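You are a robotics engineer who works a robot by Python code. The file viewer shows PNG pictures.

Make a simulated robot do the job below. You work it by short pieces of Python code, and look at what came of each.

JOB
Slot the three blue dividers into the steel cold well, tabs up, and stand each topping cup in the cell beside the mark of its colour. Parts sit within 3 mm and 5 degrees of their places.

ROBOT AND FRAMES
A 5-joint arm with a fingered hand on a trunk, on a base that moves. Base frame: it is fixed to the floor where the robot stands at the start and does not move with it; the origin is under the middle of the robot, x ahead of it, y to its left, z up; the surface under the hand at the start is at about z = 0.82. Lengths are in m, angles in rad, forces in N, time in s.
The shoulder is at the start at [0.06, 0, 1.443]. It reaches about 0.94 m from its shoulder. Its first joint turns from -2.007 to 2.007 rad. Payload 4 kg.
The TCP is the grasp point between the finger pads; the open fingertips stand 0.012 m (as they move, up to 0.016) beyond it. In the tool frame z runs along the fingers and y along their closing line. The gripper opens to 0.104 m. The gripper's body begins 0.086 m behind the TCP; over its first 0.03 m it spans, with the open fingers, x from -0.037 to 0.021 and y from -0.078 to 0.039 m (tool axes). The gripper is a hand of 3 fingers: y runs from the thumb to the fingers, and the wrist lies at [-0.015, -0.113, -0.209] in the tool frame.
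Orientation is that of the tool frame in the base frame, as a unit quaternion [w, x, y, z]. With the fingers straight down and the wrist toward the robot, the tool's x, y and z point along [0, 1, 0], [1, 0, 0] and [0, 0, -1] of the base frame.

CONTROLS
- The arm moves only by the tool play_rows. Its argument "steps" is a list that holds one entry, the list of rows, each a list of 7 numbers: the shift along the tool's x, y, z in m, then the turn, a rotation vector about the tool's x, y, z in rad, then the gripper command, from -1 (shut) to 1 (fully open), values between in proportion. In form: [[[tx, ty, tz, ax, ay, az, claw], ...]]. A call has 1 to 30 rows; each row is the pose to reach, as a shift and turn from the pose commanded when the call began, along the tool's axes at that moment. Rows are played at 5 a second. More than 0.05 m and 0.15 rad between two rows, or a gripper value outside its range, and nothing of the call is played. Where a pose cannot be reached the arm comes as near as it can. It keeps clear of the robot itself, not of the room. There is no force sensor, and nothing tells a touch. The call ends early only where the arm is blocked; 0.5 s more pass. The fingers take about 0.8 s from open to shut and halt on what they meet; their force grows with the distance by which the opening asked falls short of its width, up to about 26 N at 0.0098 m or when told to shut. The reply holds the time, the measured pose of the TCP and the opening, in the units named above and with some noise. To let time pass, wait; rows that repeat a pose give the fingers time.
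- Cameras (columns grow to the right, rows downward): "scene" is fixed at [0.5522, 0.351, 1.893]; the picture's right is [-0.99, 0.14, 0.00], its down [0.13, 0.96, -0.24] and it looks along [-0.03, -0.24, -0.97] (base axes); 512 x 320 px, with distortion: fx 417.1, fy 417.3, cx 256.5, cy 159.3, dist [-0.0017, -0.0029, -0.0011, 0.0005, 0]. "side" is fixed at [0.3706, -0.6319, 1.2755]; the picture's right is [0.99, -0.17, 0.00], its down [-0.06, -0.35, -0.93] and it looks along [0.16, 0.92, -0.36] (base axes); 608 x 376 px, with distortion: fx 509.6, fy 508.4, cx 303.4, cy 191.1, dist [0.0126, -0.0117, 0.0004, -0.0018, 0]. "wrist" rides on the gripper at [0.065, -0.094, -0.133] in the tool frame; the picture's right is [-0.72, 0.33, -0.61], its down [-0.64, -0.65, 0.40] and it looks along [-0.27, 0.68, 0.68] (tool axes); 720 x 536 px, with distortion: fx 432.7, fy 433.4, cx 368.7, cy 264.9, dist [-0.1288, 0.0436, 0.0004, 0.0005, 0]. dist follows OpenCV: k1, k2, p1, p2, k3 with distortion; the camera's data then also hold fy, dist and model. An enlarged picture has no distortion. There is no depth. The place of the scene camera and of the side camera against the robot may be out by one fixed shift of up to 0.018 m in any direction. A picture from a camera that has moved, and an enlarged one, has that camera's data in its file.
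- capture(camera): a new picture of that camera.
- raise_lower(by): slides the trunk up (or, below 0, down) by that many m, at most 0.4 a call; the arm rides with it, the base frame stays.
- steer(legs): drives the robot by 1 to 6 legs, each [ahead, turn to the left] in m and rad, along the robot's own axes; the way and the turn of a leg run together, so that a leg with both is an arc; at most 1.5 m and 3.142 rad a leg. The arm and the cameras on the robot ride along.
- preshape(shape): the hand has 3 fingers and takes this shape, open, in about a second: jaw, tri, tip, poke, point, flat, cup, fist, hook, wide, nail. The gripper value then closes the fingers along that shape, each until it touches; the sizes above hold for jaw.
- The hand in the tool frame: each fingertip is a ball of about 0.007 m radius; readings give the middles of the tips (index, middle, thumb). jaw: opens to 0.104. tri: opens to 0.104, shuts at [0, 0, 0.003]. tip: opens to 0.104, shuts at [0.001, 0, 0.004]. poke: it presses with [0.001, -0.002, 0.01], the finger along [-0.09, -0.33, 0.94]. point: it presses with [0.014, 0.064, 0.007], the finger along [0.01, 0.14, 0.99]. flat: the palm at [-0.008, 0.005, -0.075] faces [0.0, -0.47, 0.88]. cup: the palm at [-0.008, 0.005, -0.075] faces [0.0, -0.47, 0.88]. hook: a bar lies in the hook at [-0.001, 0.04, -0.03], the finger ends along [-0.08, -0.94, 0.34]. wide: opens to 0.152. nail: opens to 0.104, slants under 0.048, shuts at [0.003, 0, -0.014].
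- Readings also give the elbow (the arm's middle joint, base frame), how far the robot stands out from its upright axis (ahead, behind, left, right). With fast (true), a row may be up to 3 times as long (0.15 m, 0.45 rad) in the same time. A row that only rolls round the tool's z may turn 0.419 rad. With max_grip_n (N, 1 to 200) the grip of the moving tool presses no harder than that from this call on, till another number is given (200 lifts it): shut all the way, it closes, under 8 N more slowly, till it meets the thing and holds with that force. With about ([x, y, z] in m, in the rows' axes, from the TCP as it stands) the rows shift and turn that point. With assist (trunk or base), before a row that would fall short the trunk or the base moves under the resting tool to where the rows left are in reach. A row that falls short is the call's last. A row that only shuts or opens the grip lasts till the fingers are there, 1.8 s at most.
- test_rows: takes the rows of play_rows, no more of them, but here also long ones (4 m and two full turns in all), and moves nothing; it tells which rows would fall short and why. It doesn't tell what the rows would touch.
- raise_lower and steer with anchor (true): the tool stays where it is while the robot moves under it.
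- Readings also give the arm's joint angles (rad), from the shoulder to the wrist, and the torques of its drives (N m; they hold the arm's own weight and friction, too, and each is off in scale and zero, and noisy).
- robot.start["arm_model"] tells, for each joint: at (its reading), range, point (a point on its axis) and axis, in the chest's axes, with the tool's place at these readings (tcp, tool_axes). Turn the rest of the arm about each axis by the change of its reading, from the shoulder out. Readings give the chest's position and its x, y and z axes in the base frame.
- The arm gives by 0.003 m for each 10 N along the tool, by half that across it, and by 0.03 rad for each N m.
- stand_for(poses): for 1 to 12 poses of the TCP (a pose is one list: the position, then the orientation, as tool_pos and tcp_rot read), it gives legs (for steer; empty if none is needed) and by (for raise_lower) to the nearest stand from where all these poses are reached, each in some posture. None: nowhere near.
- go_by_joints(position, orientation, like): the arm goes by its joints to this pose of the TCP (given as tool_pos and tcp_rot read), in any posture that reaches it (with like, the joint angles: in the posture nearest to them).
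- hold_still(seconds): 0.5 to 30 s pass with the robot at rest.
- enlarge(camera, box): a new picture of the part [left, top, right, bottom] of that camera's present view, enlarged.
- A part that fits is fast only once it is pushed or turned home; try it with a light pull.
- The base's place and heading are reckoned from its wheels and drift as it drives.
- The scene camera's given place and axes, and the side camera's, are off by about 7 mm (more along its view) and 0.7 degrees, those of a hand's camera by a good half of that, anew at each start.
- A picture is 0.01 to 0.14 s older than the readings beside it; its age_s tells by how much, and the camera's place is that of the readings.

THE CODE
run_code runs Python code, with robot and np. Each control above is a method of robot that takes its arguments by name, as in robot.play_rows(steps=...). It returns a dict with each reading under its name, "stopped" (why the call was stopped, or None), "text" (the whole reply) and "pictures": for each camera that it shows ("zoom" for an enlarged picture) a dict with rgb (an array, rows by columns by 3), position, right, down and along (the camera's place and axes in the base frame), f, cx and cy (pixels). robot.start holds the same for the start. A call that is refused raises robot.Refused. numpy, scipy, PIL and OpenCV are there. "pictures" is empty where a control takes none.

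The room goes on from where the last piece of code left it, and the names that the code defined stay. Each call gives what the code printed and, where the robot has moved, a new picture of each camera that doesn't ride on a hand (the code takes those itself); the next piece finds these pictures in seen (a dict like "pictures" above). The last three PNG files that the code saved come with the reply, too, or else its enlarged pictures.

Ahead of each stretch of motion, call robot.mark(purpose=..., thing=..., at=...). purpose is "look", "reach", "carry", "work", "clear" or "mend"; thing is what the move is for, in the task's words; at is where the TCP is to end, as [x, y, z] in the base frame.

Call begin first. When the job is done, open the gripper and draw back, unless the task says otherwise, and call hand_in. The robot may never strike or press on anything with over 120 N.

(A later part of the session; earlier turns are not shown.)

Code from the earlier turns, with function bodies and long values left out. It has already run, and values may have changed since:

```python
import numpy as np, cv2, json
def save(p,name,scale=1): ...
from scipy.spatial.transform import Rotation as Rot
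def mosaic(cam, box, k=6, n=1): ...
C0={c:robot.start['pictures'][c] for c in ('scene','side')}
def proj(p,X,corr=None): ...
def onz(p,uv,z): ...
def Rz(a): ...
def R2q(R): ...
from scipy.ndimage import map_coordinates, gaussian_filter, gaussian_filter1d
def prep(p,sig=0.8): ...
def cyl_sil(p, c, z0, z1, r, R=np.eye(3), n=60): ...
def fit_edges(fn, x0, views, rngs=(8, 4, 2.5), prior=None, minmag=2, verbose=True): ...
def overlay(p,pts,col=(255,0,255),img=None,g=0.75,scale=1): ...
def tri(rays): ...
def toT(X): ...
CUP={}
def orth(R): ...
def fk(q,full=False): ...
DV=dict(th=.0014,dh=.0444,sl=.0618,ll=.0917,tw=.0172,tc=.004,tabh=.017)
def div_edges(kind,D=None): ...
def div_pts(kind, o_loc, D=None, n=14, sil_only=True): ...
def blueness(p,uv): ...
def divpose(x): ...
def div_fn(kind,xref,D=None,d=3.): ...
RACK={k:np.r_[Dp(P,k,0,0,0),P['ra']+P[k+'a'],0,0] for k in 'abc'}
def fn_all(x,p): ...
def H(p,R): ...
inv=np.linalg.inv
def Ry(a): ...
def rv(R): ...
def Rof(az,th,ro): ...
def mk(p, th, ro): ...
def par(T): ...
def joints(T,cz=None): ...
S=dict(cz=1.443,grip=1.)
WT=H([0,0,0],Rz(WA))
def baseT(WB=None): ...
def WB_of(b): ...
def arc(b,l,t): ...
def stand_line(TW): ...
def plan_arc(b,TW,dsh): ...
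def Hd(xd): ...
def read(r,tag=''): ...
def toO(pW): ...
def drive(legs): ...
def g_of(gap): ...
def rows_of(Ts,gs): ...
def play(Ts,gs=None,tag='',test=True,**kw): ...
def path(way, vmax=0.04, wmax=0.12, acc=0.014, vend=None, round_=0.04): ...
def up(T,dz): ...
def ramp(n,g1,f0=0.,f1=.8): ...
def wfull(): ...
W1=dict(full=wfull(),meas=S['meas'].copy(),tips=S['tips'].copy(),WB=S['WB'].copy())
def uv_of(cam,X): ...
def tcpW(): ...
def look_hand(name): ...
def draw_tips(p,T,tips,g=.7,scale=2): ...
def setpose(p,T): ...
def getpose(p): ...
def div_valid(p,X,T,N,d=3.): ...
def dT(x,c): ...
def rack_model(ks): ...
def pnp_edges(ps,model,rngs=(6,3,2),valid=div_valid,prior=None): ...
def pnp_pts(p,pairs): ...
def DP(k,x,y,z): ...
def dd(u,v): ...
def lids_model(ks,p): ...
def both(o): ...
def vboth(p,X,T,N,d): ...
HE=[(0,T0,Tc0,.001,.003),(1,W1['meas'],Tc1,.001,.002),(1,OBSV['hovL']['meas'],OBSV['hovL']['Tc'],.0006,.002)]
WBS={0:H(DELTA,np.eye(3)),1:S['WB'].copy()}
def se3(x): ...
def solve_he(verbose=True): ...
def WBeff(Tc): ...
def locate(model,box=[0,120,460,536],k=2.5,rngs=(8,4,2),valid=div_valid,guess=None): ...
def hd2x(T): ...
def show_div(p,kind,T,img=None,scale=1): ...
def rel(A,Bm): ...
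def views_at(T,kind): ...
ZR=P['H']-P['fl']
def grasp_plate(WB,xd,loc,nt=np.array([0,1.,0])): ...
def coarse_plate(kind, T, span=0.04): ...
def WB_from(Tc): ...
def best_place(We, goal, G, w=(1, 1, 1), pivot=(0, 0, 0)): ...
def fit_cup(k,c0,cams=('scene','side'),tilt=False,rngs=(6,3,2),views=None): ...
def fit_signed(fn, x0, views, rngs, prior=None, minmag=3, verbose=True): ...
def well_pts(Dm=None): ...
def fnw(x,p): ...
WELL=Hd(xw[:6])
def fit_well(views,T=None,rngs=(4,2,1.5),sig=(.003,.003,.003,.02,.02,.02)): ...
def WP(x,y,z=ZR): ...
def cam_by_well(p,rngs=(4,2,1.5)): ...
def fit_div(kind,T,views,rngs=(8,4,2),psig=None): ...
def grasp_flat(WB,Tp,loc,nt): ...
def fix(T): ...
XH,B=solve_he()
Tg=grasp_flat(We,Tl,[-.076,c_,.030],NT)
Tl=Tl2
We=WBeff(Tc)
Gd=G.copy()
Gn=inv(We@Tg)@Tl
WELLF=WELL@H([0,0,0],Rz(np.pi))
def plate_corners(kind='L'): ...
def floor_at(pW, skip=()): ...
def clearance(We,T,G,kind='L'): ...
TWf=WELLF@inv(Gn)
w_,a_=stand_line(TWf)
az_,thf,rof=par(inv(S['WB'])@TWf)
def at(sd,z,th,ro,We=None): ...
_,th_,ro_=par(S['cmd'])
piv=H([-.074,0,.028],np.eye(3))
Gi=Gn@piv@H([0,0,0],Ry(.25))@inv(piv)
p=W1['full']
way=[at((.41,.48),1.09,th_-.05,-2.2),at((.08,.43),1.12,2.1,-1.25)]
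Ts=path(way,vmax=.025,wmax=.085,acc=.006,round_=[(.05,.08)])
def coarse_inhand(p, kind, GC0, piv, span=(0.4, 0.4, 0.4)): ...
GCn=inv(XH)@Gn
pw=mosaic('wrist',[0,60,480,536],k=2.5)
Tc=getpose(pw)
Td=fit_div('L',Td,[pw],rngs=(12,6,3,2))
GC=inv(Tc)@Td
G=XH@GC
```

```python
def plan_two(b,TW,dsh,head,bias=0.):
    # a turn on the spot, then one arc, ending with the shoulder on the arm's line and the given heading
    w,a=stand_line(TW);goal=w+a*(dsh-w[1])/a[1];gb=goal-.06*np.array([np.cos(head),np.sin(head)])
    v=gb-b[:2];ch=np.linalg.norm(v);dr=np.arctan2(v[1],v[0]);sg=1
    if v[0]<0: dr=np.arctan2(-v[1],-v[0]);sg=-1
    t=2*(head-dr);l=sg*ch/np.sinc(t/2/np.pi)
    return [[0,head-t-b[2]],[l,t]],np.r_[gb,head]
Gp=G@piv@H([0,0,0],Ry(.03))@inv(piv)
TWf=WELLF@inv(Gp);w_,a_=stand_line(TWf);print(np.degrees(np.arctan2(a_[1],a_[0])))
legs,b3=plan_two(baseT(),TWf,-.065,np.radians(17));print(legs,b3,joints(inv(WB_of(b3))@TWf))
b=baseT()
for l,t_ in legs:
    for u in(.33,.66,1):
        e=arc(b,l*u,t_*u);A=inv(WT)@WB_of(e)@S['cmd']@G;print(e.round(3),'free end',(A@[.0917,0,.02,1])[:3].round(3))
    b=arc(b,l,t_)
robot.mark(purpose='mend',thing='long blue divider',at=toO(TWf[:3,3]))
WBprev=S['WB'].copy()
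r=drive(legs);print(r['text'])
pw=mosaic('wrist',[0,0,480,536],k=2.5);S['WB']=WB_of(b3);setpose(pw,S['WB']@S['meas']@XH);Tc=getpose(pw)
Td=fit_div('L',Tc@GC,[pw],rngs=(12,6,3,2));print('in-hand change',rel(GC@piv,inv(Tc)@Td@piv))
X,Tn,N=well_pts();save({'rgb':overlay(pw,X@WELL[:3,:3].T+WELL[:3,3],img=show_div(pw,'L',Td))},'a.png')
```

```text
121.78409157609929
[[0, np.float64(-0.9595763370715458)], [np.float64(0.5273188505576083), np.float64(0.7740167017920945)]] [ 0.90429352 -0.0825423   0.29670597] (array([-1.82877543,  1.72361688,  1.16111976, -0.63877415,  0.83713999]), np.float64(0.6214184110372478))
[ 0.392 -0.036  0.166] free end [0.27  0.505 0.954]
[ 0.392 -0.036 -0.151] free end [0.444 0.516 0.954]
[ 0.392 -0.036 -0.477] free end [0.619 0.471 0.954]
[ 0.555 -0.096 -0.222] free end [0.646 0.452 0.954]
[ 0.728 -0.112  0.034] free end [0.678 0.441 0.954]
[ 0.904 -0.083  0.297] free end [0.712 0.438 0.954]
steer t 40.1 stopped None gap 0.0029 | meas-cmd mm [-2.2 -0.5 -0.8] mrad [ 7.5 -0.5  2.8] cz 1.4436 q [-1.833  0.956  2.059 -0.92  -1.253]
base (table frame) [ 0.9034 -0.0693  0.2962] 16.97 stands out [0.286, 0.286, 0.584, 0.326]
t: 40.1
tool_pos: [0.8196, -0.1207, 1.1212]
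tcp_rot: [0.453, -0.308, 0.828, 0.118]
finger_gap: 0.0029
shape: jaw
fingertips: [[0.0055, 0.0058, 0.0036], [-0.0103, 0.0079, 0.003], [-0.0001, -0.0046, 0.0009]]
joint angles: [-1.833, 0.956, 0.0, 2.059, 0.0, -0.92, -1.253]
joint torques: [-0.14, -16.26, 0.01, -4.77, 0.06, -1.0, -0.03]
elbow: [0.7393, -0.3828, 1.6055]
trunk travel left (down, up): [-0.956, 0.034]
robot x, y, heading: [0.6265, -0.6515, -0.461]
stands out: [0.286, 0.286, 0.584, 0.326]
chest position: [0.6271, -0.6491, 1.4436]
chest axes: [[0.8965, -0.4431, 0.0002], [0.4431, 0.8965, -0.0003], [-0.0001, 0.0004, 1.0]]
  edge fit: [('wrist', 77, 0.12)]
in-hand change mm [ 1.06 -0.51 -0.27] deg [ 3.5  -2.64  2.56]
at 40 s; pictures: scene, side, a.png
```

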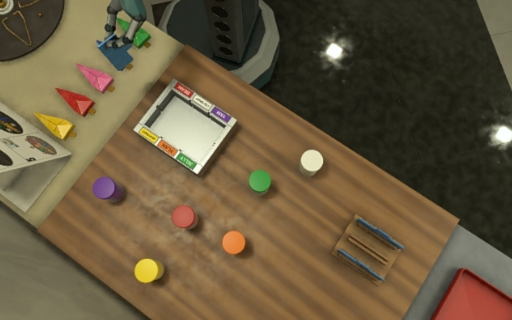

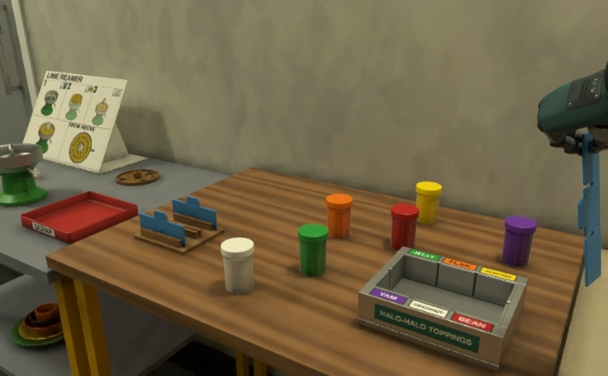

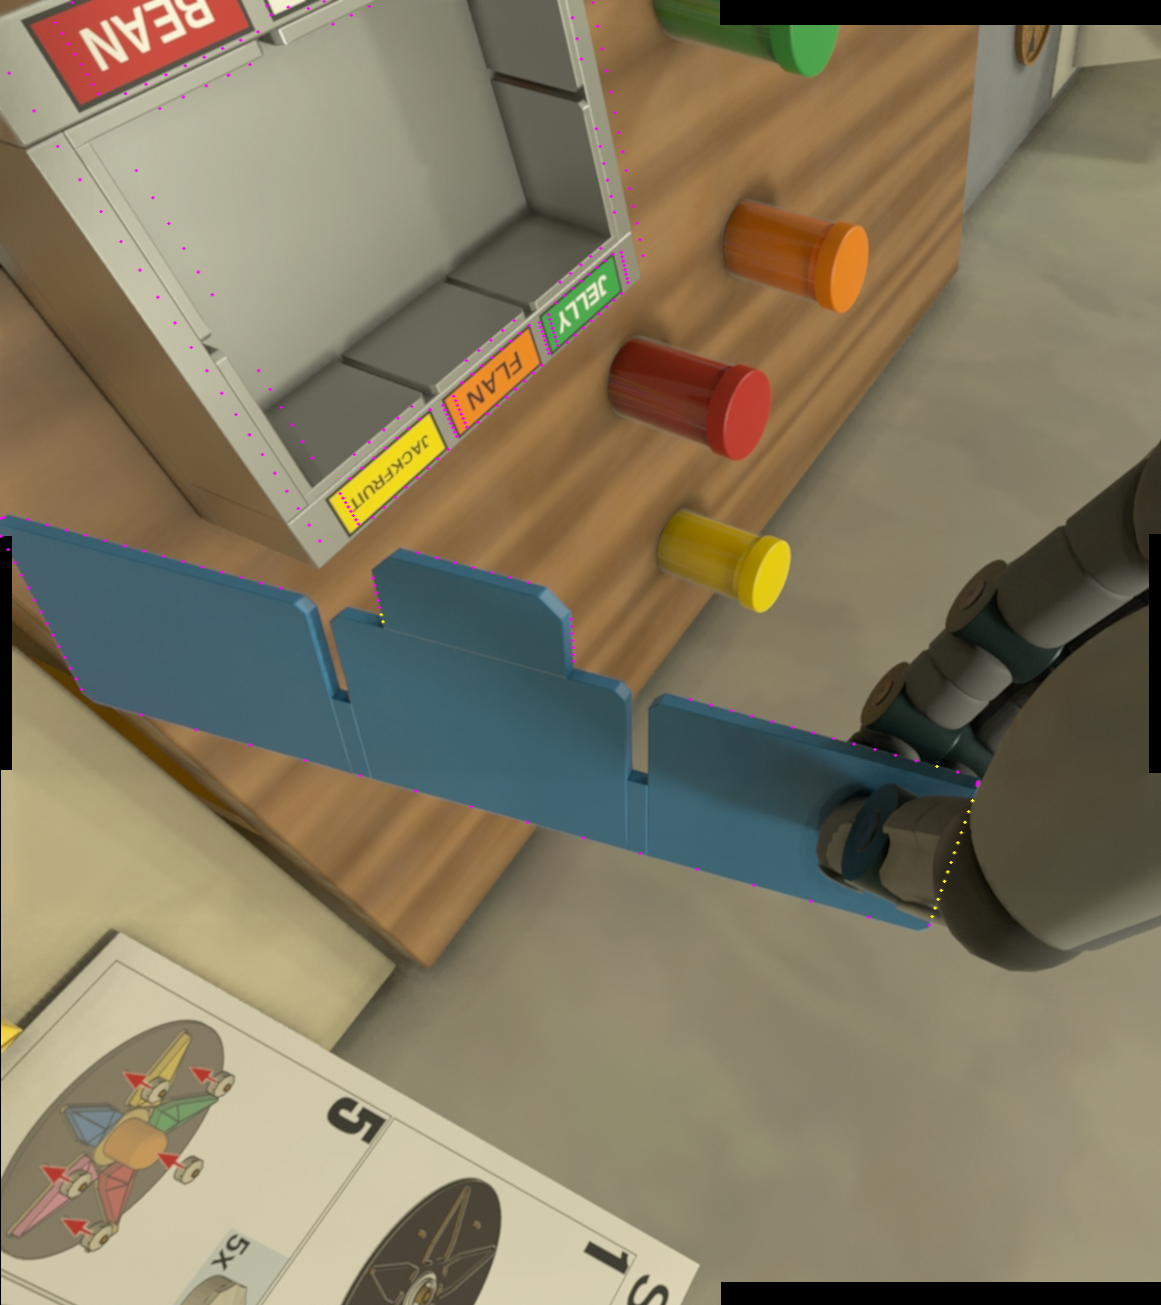

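```python
LAB={'purple':(-.06,-1),'white':(0,-1),'red':(.06,-1),'green':(-.06,1),'orange':(0,1),'yellow':(.06,1)}
def masks(p):
    hsv=cv2.cvtColor(np.asarray(p['rgb']).astype(np.uint8),cv2.COLOR_RGB2HSV).astype(int);h,s,v=hsv[...,0],hsv[...,1],hsv[...,2]
    return {'purple':(h>120)&(h<155)&(s>70),'red':((h<8)|(h>172))&(s>140),'green':(h>45)&(h<80)&(s>100),'orange':(h>=8)&(h<19)&(s>165)&(v>150),'yellow':(h>=21)&(h<34)&(s>160)&(v>130)}
def coarse_cam_well(p,span=.035):
    from scipy.optimize import minimize
    mk_=masks(p);T=getpose(p);items=[]
    for k,m in mk_.items():
        m=cv2.morphologyEx(m.astype(np.uint8),cv2.MORPH_CLOSE,np.ones((9,9),np.uint8))
        dt=cv2.distanceTransform(1-m,cv2.DIST_L2,3).clip(0,25)
        cx,sy=LAB[k];X=np.array([[cx+a,sy*b,ZR] for a in np.linspace(-.0245,.0245,7) for b in(.067,.082)])
        items.append((dt,X))
    def pose(v): return dT(np.r_[v[0],v[1],0,0,0,v[2]],T[:3,3])@T
    def score(v):
        q=setpose(dict(p),pose(v));s=0
        for dt,X in items:
            uv=proj(q,X@WELL[:3,:3].T+WELL[:3,3]);s+=map_coordinates(dt,[uv[:,1],uv[:,0]],order=1,cval=12).mean()
        return s+(v[0]**2+v[1]**2)*1000+v[2]**2*1000
    c=[(x,y,a) for x in np.arange(-span,span+1e-6,.005) for y in np.arange(-span,span+1e-6,.005) for a in(-.02,0,.02)];c.sort(key=score)
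    best=min((minimize(score,v,method='Nelder-Mead',options=dict(initial_simplex=np.array(v)+np.r_[np.zeros((1,3)),np.diag([.003,.003,.01])],xatol=1e-4,fatol=1e-3)) for v in c[:4]),key=lambda s:s.fun)
    print('  coarse cam',best.x.round(4),round(best.fun,1));setpose(p,pose(best.x));return pose(best.x)
GC=inv(Tc)@Td
coarse_cam_well(pw);Tc=cam_by_well(pw,rngs=(6,3,2,1.5))
def new_stand(Tc,sp=.001,sr=.003):
    global XH,B
    S['WB']=WB_from(Tc);S['stand']+=1;WBS[S['stand']]=S['WB'].copy();HE.append((S['stand'],S['meas'].copy(),Tc,sp,sr))
    XH,B=solve_he(False);S['WB']=B[S['stand']];print('stand',baseT().round(4))
def add_he(Tc,sp=.0006,sr=.002):
    global XH,B
    HE.append((S['stand'],S['meas'].copy(),Tc,sp,sr));XH,B=solve_he(False);S['WB']=B[S['stand']];print('stand',baseT().round(4))
new_stand(Tc);print('planned',b3)
G2=XH@GC
for g in(G,G2):
    T,err=best_place(S['WB'],WELLF,g,w=(.3,.3,1));print(err,joints(T))
X,Tn,N=well_pts();save({'rgb':overlay(pw,X@WELL[:3,:3].T+WELL[:3,3])},'a.png')
We=WBeff(Tc)
Th,err=best_place(We,WELLF@H([0,0,ZR+.045],np.eye(3)),G,w=(1,1,1));_,thf,rof=par(Th)
pT=toT((We@Th)[:3,3])
way=[at((.64,.445),1.085,(2.1+thf)/2,-.45),Th]
Ts=path(way,vmax=.025,wmax=.10,acc=.006,round_=.08);print(len(Ts))
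Gi=G@piv@H([0,0,0],Ry(.25))@inv(piv)
for T in Ts[::2]+Ts[-1:]:
    A=inv(WT)@We@T@G
    print(joints(T)[0].round(2),[round(float(clearance(We,T,g)),3) for g in(Gd,G,Gi)],(A@[0,0,.025,1])[:3].round(3),A[:3,0].round(2))
print(robot.test_rows(steps=[rows_of(Ts,[-1]*len(Ts))])['text'])
```

```text
coarse cam [-0.0035  0.0033  0.0005] 15.5
  signed fit: [('wrist', 196, 0.23)]
  seen-reckoned mm [-7.7 -0.  -0.4] mrad [ 1.3 -3.3 -6.5]
stand [ 0.8928 -0.082   0.2899]
planned [ 0.90429352 -0.0825423   0.29670597]
[ 0.13970195 -0.23087073  0.0285639 ] (array([-1.81969707,  1.71505099,  1.17718707, -0.6290285 ,  0.81114284]), np.float64(0.6188438050899044))
[ 3.53849193 -5.20542731  0.70485458] (array([-1.81285644,  1.74734801,  1.14986523, -0.65405356,  0.855473  ]), np.float64(0.6231979661291576))
25
[-1.83  0.95  2.05 -0.91 -1.23] [0.132, 0.131, 0.132] [0.685 0.436 1.042] [ 0.14 -0.06 -0.99]
[-1.83  0.96  2.03 -0.88 -1.11] [0.075, 0.123, 0.125] [0.673 0.432 1.037] [ 0.06 -0.13 -0.99]
[-1.83  0.97  1.99 -0.83 -0.92] [0.065, 0.114, 0.116] [0.655 0.427 1.029] [-0.08 -0.22 -0.97]
[-1.83  0.99  1.95 -0.78 -0.72] [0.062, 0.054, 0.057] [0.635 0.423 1.023] [-0.24 -0.31 -0.92]
[-1.83  1.02  1.9  -0.75 -0.53] [0.06, 0.052, 0.041] [0.615 0.421 1.017] [-0.39 -0.36 -0.85]
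[-1.83  1.06  1.85 -0.72 -0.34] [0.057, 0.049, 0.033] [0.597 0.42  1.009] [-0.53 -0.38 -0.75]
[-1.82  1.11  1.8  -0.71 -0.14] [0.053, 0.046, 0.024] [0.58  0.421 0.998] [-0.67 -0.38 -0.64]
[-1.82  1.17  1.74 -0.7   0.05] [0.049, 0.043, 0.016] [0.565 0.425 0.987] [-0.78 -0.34 -0.51]
[-1.81  1.24  1.68 -0.7   0.25] [0.046, 0.043, 0.011] [0.551 0.43  0.976] [-0.88 -0.28 -0.38]
[-1.81  1.31  1.62 -0.69  0.44] [0.043, 0.044, 0.008] [0.539 0.437 0.965] [-0.95 -0.2  -0.24]
[-1.81  1.37  1.56 -0.67  0.63] [0.04, 0.044, 0.006] [0.53  0.445 0.955] [-0.99 -0.11 -0.12]
[-1.82  1.41  1.51 -0.67  0.75] [0.038, 0.045, 0.005] [0.525 0.451 0.948] [-1.   -0.03 -0.03]
[-1.82  1.43  1.49 -0.66  0.81] [0.036, 0.044, 0.005] [0.523 0.454 0.945] [-1.  0.  0.]
[-1.82  1.43  1.49 -0.66  0.81] [0.036, 0.044, 0.005] [0.523 0.454 0.945] [-1.  0.  0.]
every row is in reach
fingertips at the last pose, as now bent (base frame): [[0.778, -0.046, 0.955], [0.789, -0.055, 0.946], [0.774, -0.058, 0.952]]
at 40 s; pictures: scene, side, a.png
```

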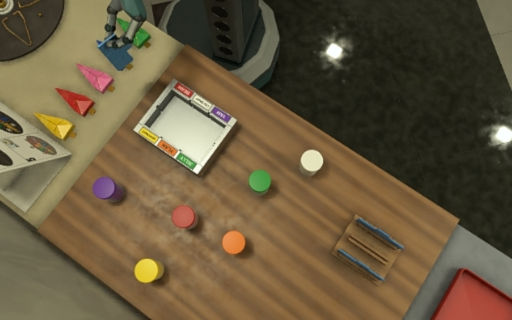

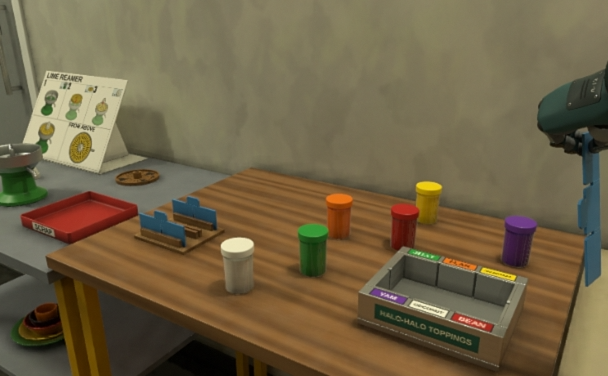

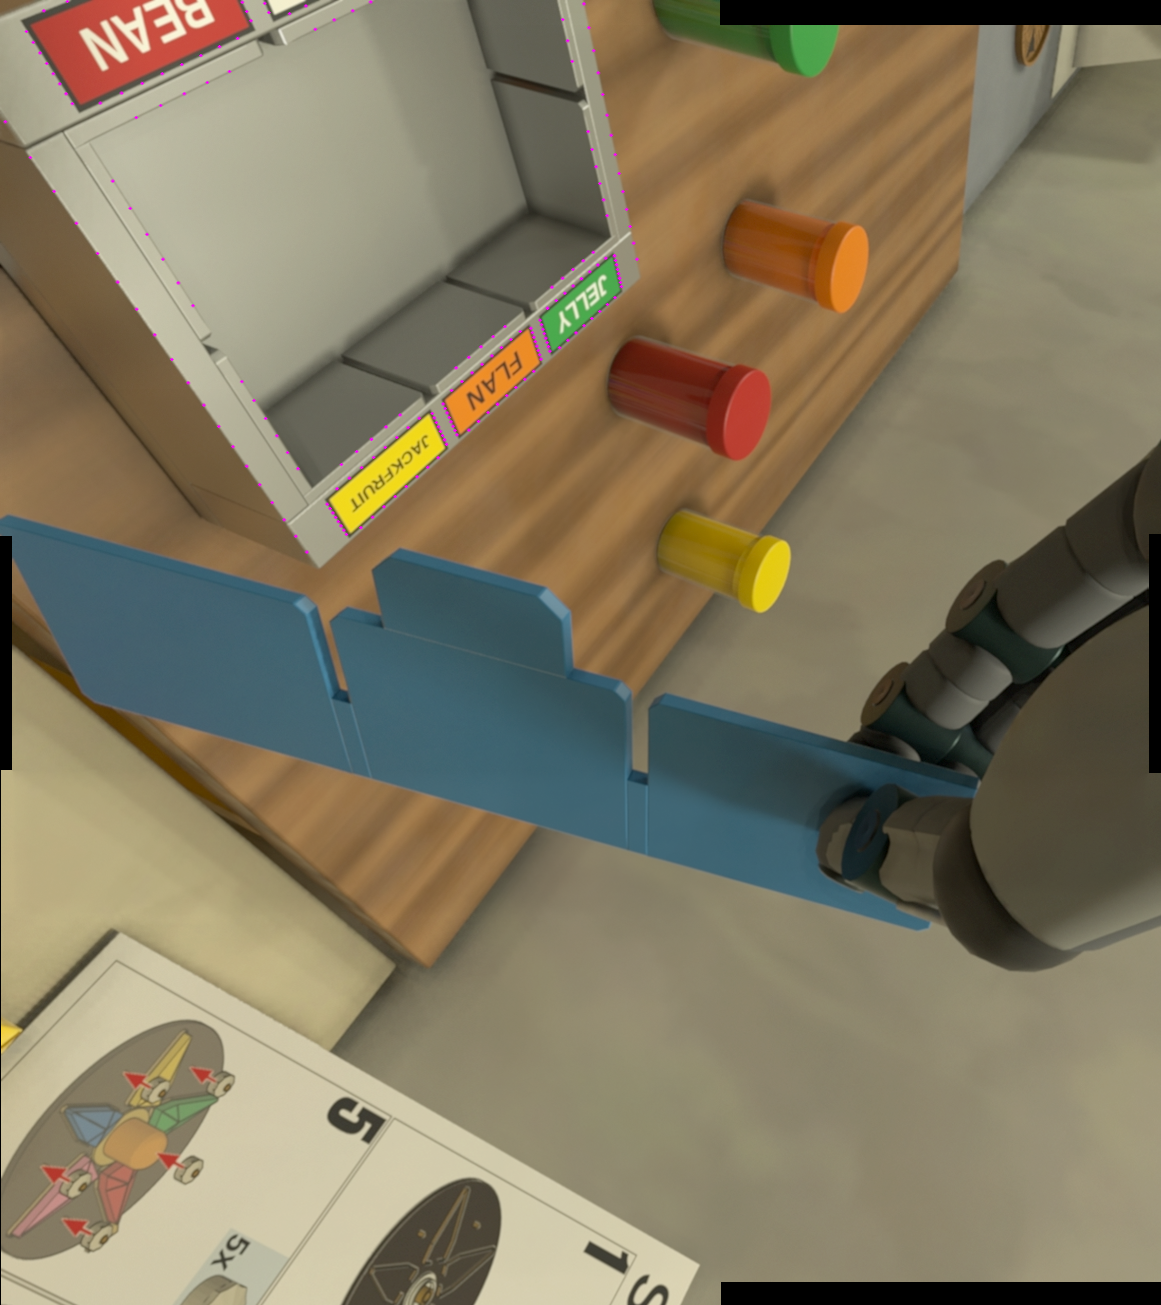

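```python
robot.mark(purpose='mend',thing='long blue divider',at=toO((WELLF@inv(G))[:3,3]))
r=play(Ts,tag='over well L');print(S['tips'])
def look_plate(kind,goal,GC0,pivot,box=[0,100,480,536],coarse=True,guess=None,fixed=False):
    pw=mosaic('wrist',box,k=2.5);setpose(pw,S['WB']@S['meas']@XH if guess is None else guess)
    Tc=cam_by_well(pw,rngs=(10,5,2.5,1.5))
    Td=coarse_inhand(pw,kind,GC0,pivot,span=(.2,.3,.3)) if coarse else Tc@GC0
    Td=fit_div(kind,Td,[pw],rngs=(12,6,3,2));Pv=H(pivot,np.eye(3))
    print('  in-hand change',rel(GC0@Pv,inv(Tc)@Td@Pv));report(kind,goal,Td)
    return pw,Tc,Td
def report(kind,goal,Td):
    L=DV['ll'] if kind=='L' else DV['sl'];E=inv(goal)@Td
    print('  plate against its seat',rel(goal,Td),'| lower corners',[((E@[x,0,0,1])[:3]*1e3-[x*1e3,0,0]).round(1).tolist() for x in(-L,L)])
pw,Tc,Td=look_plate('L',WELLF,inv(XH)@G,[-.074,0,.028])
GC=inv(Tc)@Td;Gv=XH@GC;print('tips on plate',(S['tips']@inv(Gv)[:3,:3].T+inv(Gv)[:3,3]).round(4))
sc,si=views_at(Td,'L');Td2=fit_div('L',Td,[sc,si],rngs=(10,5,2));report('L',WELLF,Td2)
X,Tn,N=well_pts();save({'rgb':overlay(pw,X@WELL[:3,:3].T+WELL[:3,3],img=show_div(pw,'L',Td))},'a.png')
save({'rgb':show_div(sc,'L',Td,scale=2)},'b.png');save({'rgb':show_div(si,'L',Td,scale=1.3)},'c.png')
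```

```text
over well L t 45.4 stopped None gap 0.0029 | meas-cmd mm [-0.3 -0.4 -1.1] mrad [ 1.3 -4.5  4.9] cz 1.4436 q [-1.817  1.435  1.485 -0.658  0.801]
{"joints allow a turn about the tool's z of": [0.0, 0.0]}
[[ 0.0055  0.0058  0.0036]
 [-0.0119  0.0071  0.0029]
 [-0.0001 -0.0046  0.0009]]
  signed fit: [('wrist', 115, 0.16)]
  seen-reckoned mm [-1.8  1.1  0.5] mrad [ 2.9 -0.3  0.5]
  coarse in hand [9.9 0.4 1.1] [ 0.1 -0.6  0.6] -0.287
  edge fit: [('wrist', 79, 0.09)]
  in-hand change mm [ 0.62 -0.04  0.06] deg [ 4.63 -0.04  0.93]
  plate against its seat mm [ 0.57  1.95 90.3 ] deg [4.33 0.19 1.26] | lower corners [[0.6, -0.1, 90.5], [0.5, 4.0, 90.1]]
tips on plate [[-0.0698 -0.0055  0.0314]
 [-0.0848 -0.0065  0.0225]
 [-0.075   0.0053  0.0292]]
  edge fit: [('scene', 75, 0.27), ('side', 84, 0.1)]
  plate against its seat mm [ 0.76  1.38 89.85] deg [4.8  0.14 1.25] | lower corners [[0.8, -0.6, 90.0], [0.7, 3.4, 89.7]]
at 45 s; pictures: scene, side, a.png, b.png, c.png
```

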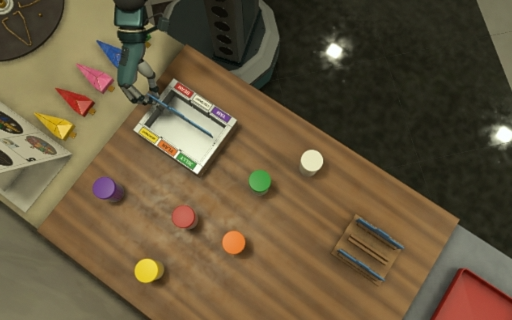

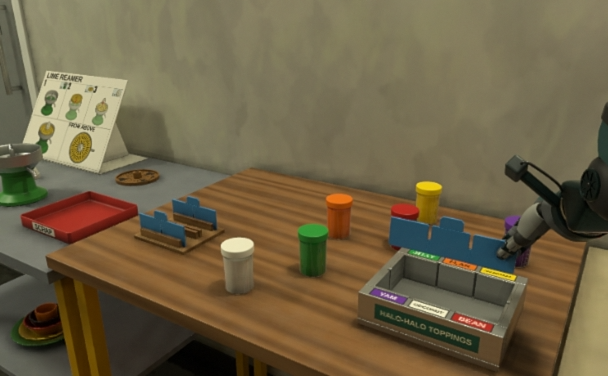

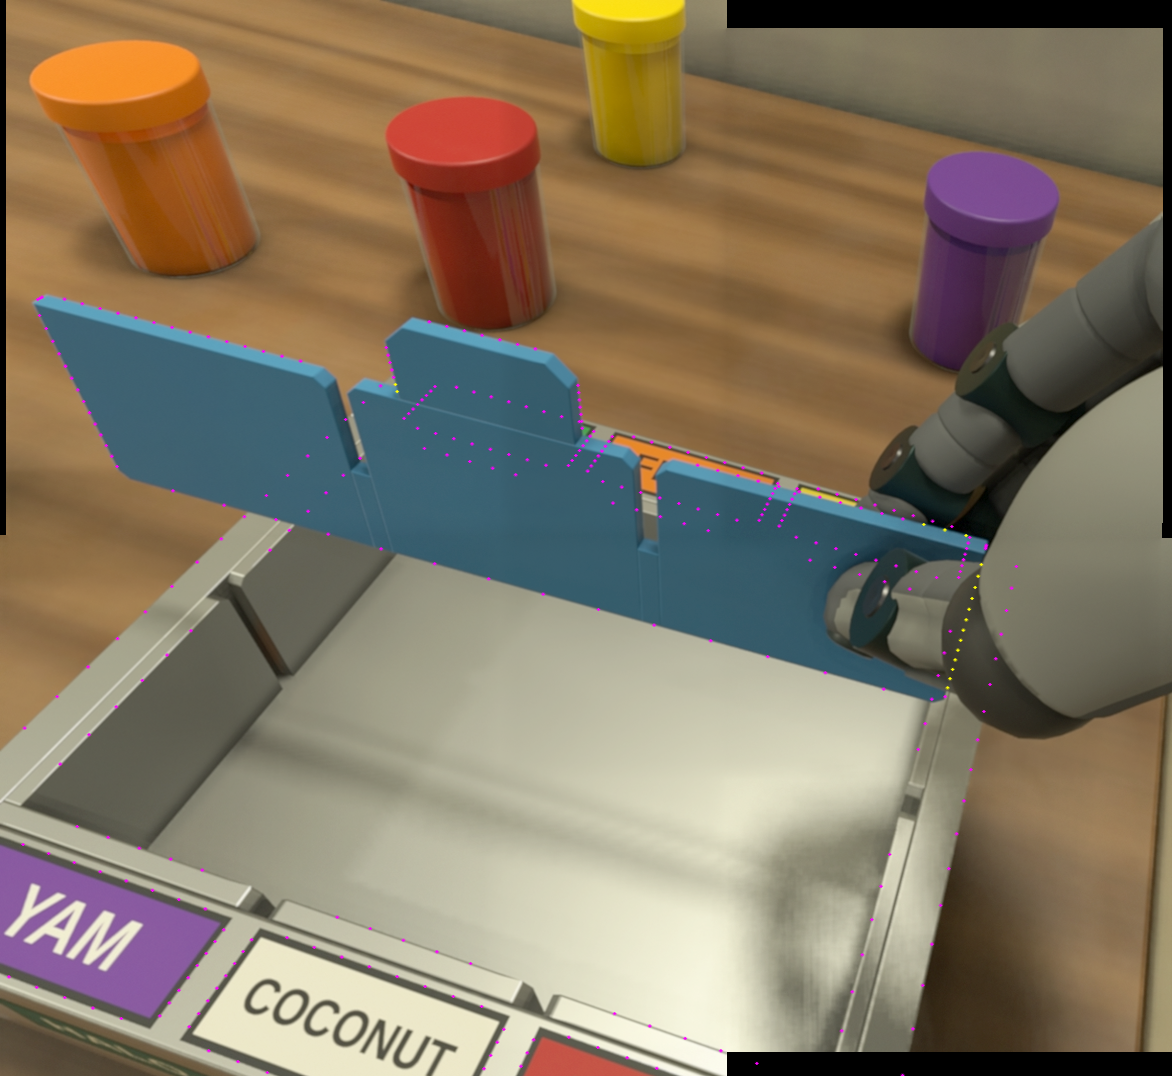

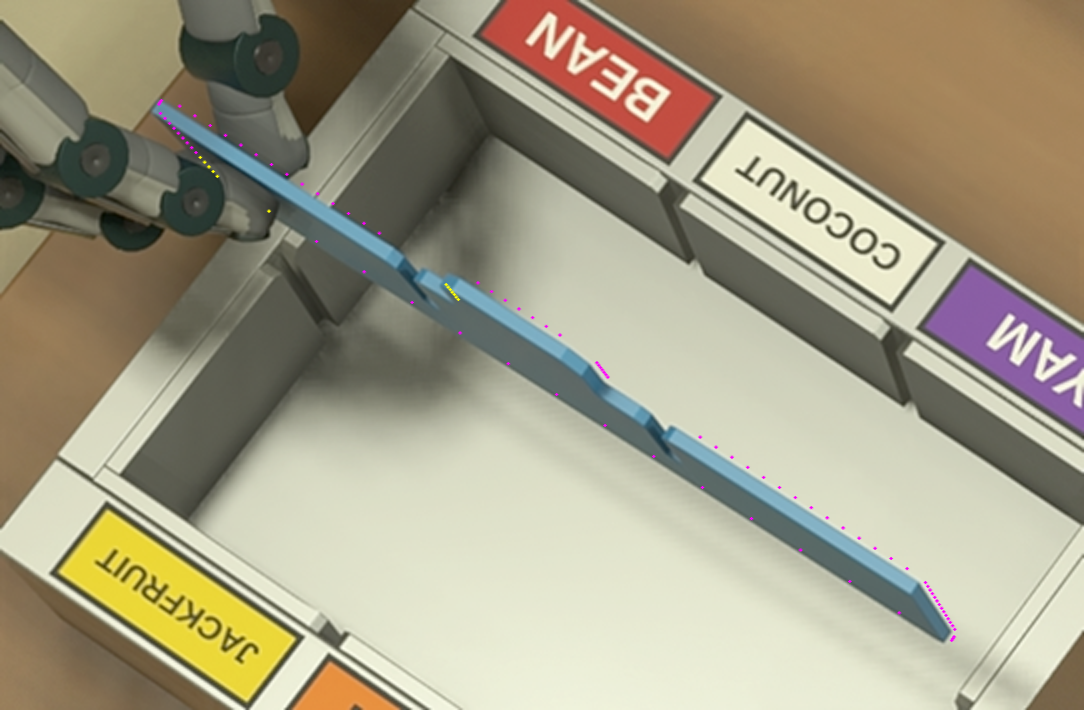

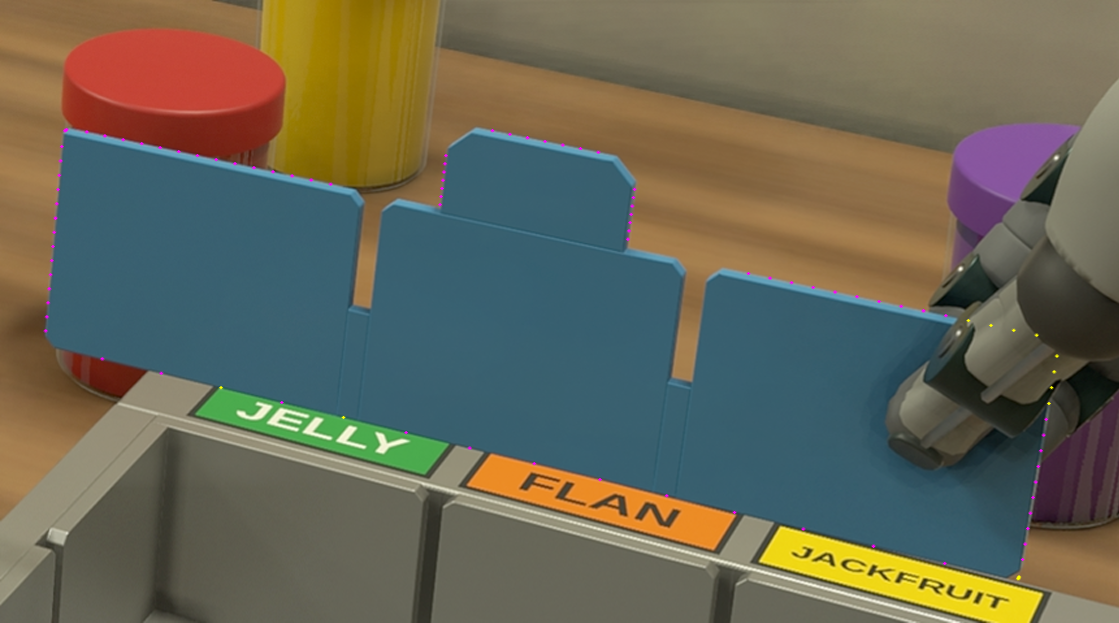

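```python
Tdm=fit_div('L',Td2,[pw,sc,si],rngs=(4,2))
def Geff(Td):
    # grip that makes the present command put the plate where it is seen
    return inv(S['WB']@S['cmd'])@Td
Ge=Geff(Td2)
for w in[(1,1,5),(.5,1,5),(.3,1,5)]:
    T,err=best_place(S['WB'],WELLF@H([0,0,ZR+.005],np.eye(3)),Ge,w=w);print(w,err.round(2),joints(T))
```

```text
edge fit: [('wrist', 78, 0.19), ('scene', 79, 1.57), ('side', 84, 0.35)]
(1, 1, 5) [ 2.   -3.07  0.2 ] (array([-1.81359375,  1.59500276,  1.36254331, -0.76425834,  0.83525655]), np.float64(0.5863012034421013))
(0.5, 1, 5) [ 4.38 -1.68  0.1 ] (array([-1.813679  ,  1.57069874,  1.36445773, -0.69385544,  0.83548071]), np.float64(0.5859383410148056))
(0.3, 1, 5) [ 5.85 -0.81  0.05] (array([-1.81372931,  1.55685278,  1.36304992, -0.64864448,  0.83548899]), np.float64(0.5862052321940805))
at 45 s; pictures: none, as the robot has not moved
```

```python
WGT=(.42,1,5)
T,err=best_place(S['WB'],WELLF@H([0,0,ZR+.006],np.eye(3)),Ge,w=WGT);print(err)
Ts=path([T],vmax=.01,wmax=.03,acc=.004);print(len(Ts))
robot.mark(purpose='mend',thing='long blue divider',at=toO((WELLF@inv(G))[:3,3]))
r=play(Ts,tag='at rim L');print(S['tips'])
def look_both(kind,goal,Gexp,pivot,box=[0,100,480,536]):
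    Te=S['WB']@S['cmd']@Gexp
    sc,si=views_at(Te,kind)
    pw=mosaic('wrist',box,k=2.5);setpose(pw,S['WB']@S['meas']@XH);Tc=cam_by_well(pw,rngs=(10,5,2.5,1.5))
    Tdw=fit_div(kind,Te,[pw],rngs=(16,10,6,3,2));print(' wrist:');report(kind,goal,Tdw)
    Tdf=fit_div(kind,Tdw,[sc,si],rngs=(8,4,2));print(' fixed:');report(kind,goal,Tdf)
    save({'rgb':show_div(pw,kind,Tdw)},'a.png');save({'rgb':show_div(sc,kind,Tdf,scale=2)},'b.png');save({'rgb':show_div(si,kind,Tdf,scale=1.3)},'c.png')
    return pw,Tc,Tdw,Tdf
GCprev=GC
pw,Tc,Tdw,Tdf=look_both('L',WELLF,Ge,[-.074,0,.028]);GC=inv(Tc)@Tdw;print('in hand',rel(GCprev@piv,GC@piv))
```

```text
[ 4.95084443 -1.34511931  0.08221251]
7
at rim L t 47.3 stopped None gap 0.0029 | meas-cmd mm [-0.6  0.6 -0.8] mrad [ 1.   0.1 -0.4] cz 1.4436 q [-1.813  1.566  1.363 -0.679  0.834]
{"joints allow a turn about the tool's z of": [0.0, 0.0]}
[[ 0.0055  0.0058  0.0036]
 [-0.0119  0.0071  0.0029]
 [-0.0001 -0.0046  0.0009]]
  signed fit: [('wrist', 171, 0.1)]
  seen-reckoned mm [-0.7 -0.2 -0.2] mrad [ 3.6 -0.2  1.4]
  edge fit: [('wrist', 78, 0.07)]
 wrist:
  plate against its seat mm [-0.88  0.72 50.22] deg [ 4.55 -1.33 -0.23] | lower corners [[-0.9, 1.2, 48.1], [-0.9, 0.3, 52.3]]
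  edge fit: [('scene', 76, 0.2), ('side', 86, 0.14)]
 fixed:
  plate against its seat mm [-0.52  0.32 49.77] deg [ 4.99 -1.44 -0.2 ] | lower corners [[-0.5, 0.7, 47.5], [-0.5, -0.1, 52.1]]
in hand mm [-0.08  0.14  0.19] deg [ 0.01  0.23 -0.09]
at 47 s; pictures: scene, side, a.png, b.png, c.png
```

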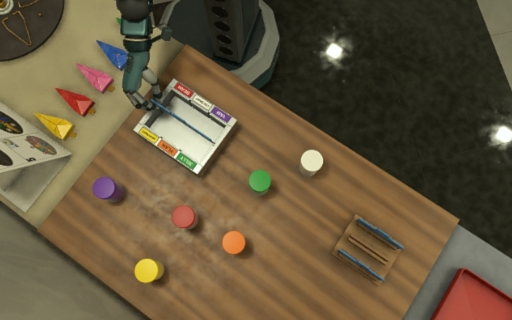

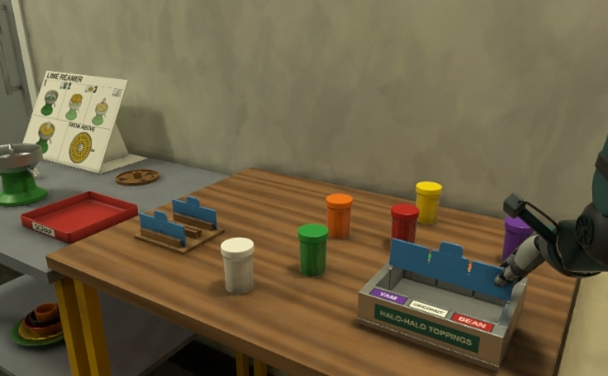

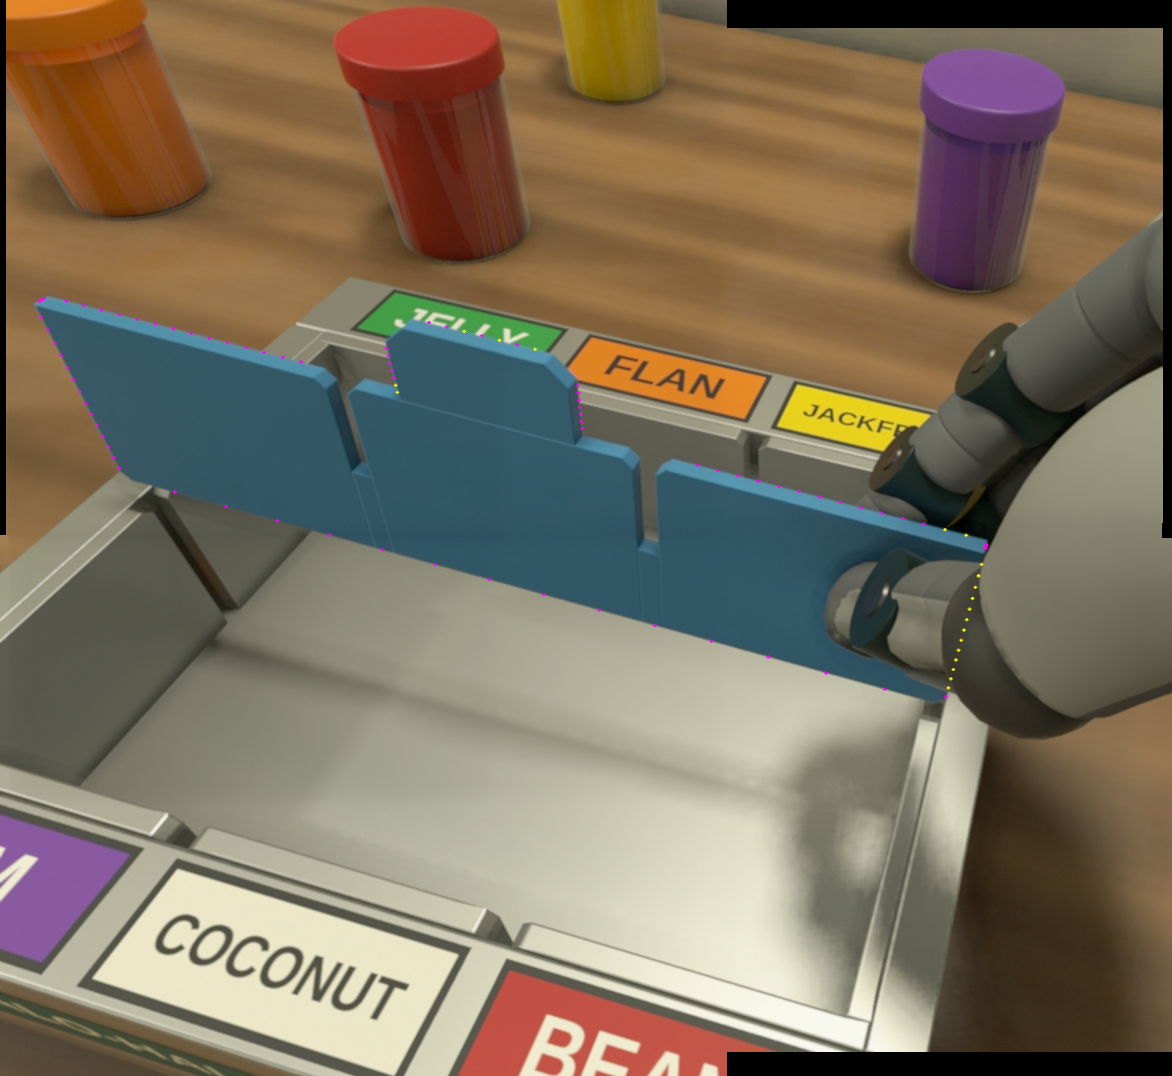

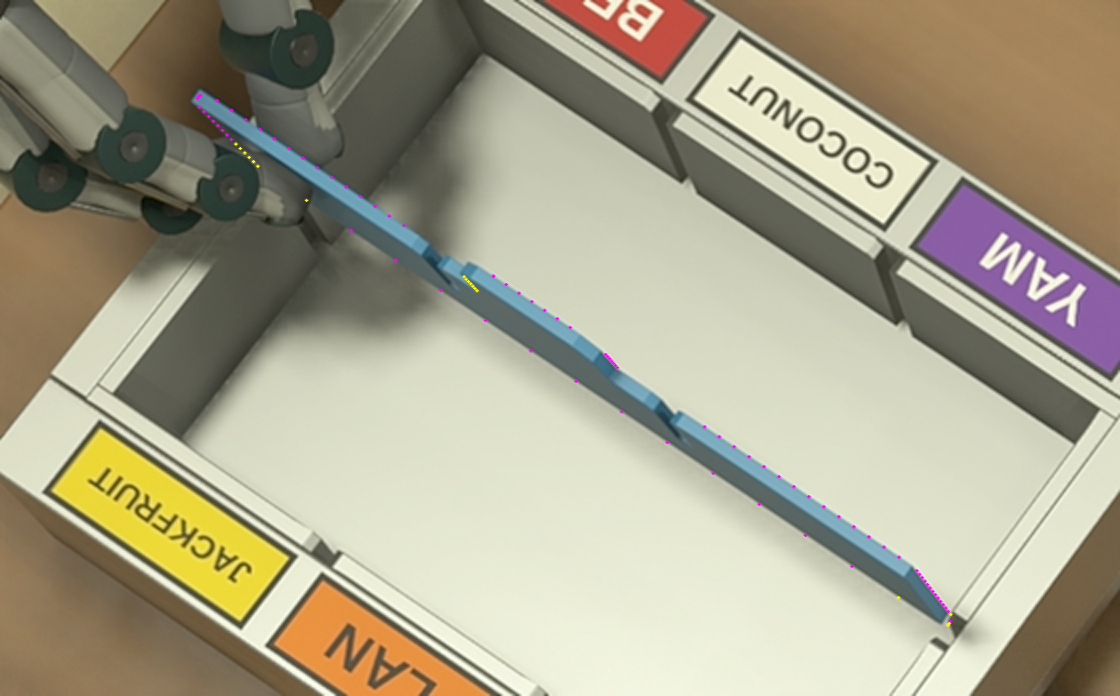

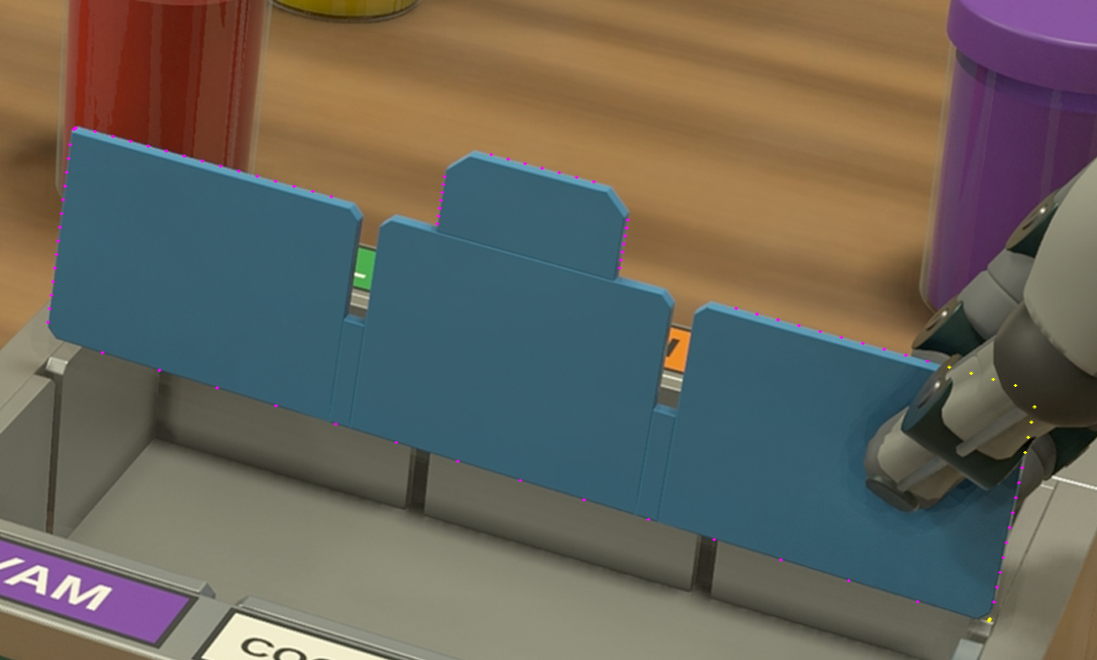

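```python
def shifted(T,vW):
    T=T.copy();T[:3,3]+=S['WB'][:3,:3].T@np.array(vW);return fix(T)
Ge=Geff(Tdf);Rg=WELLF[:3,:3]
T1=shifted(S['cmd'],Rg@[.0007,-.0004,-.0025]);T2=shifted(S['cmd'],Rg@[.0007,-.0001,-.0172])
Ts=path([T1,T2],vmax=.004,wmax=.03,acc=.003,round_=.001);print(len(Ts))
robot.mark(purpose='mend',thing='long blue divider',at=toO((S['WB']@T2)[:3,3]))
r=play(Ts,tag='in slots L');print(S['tips'])
GCprev=GC
pw,Tc,Tdw,Tdf=look_both('L',WELLF,Ge,[-.074,0,.028]);GC=inv(Tc)@Tdw;print('in hand',rel(GCprev@piv,GC@piv))
```

```text
5
in slots L t 48.4 stopped None gap 0.0029 | meas-cmd mm [-1.1  0.2 -0.2] mrad [ 2.7  2.  -1.5] cz 1.4436 q [-1.815  1.618  1.3   -0.668  0.836]
{"joints allow a turn about the tool's z of": [0.0, 0.0]}
[[ 0.0055  0.0058  0.0036]
 [-0.0119  0.0071  0.0029]
 [-0.0001 -0.0046  0.0009]]
  signed fit: [('wrist', 184, 0.08)]
  seen-reckoned mm [-1.1  0.9  0.4] mrad [ 2.3 -1.2  2.2]
  edge fit: [('wrist', 63, 0.15)]
 wrist:
  plate against its seat mm [ 2.42 -0.48 36.53] deg [ 4.89 -3.95 -0.02] | lower corners [[2.6, -0.2, 30.2], [2.2, -0.8, 42.8]]
  edge fit: [('scene', 75, 0.14), ('side', 81, 0.19)]
 fixed:
  plate against its seat mm [ 1.96 -0.27 37.01] deg [ 5.22 -3.86 -0.17] | lower corners [[2.2, 0.3, 30.9], [1.8, -0.8, 43.2]]
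in hand mm [ 0.68 -0.97 -1.15] deg [ 0.33 -2.54  0.27]
at 48 s; pictures: scene, side, a.png, b.png, c.png
```

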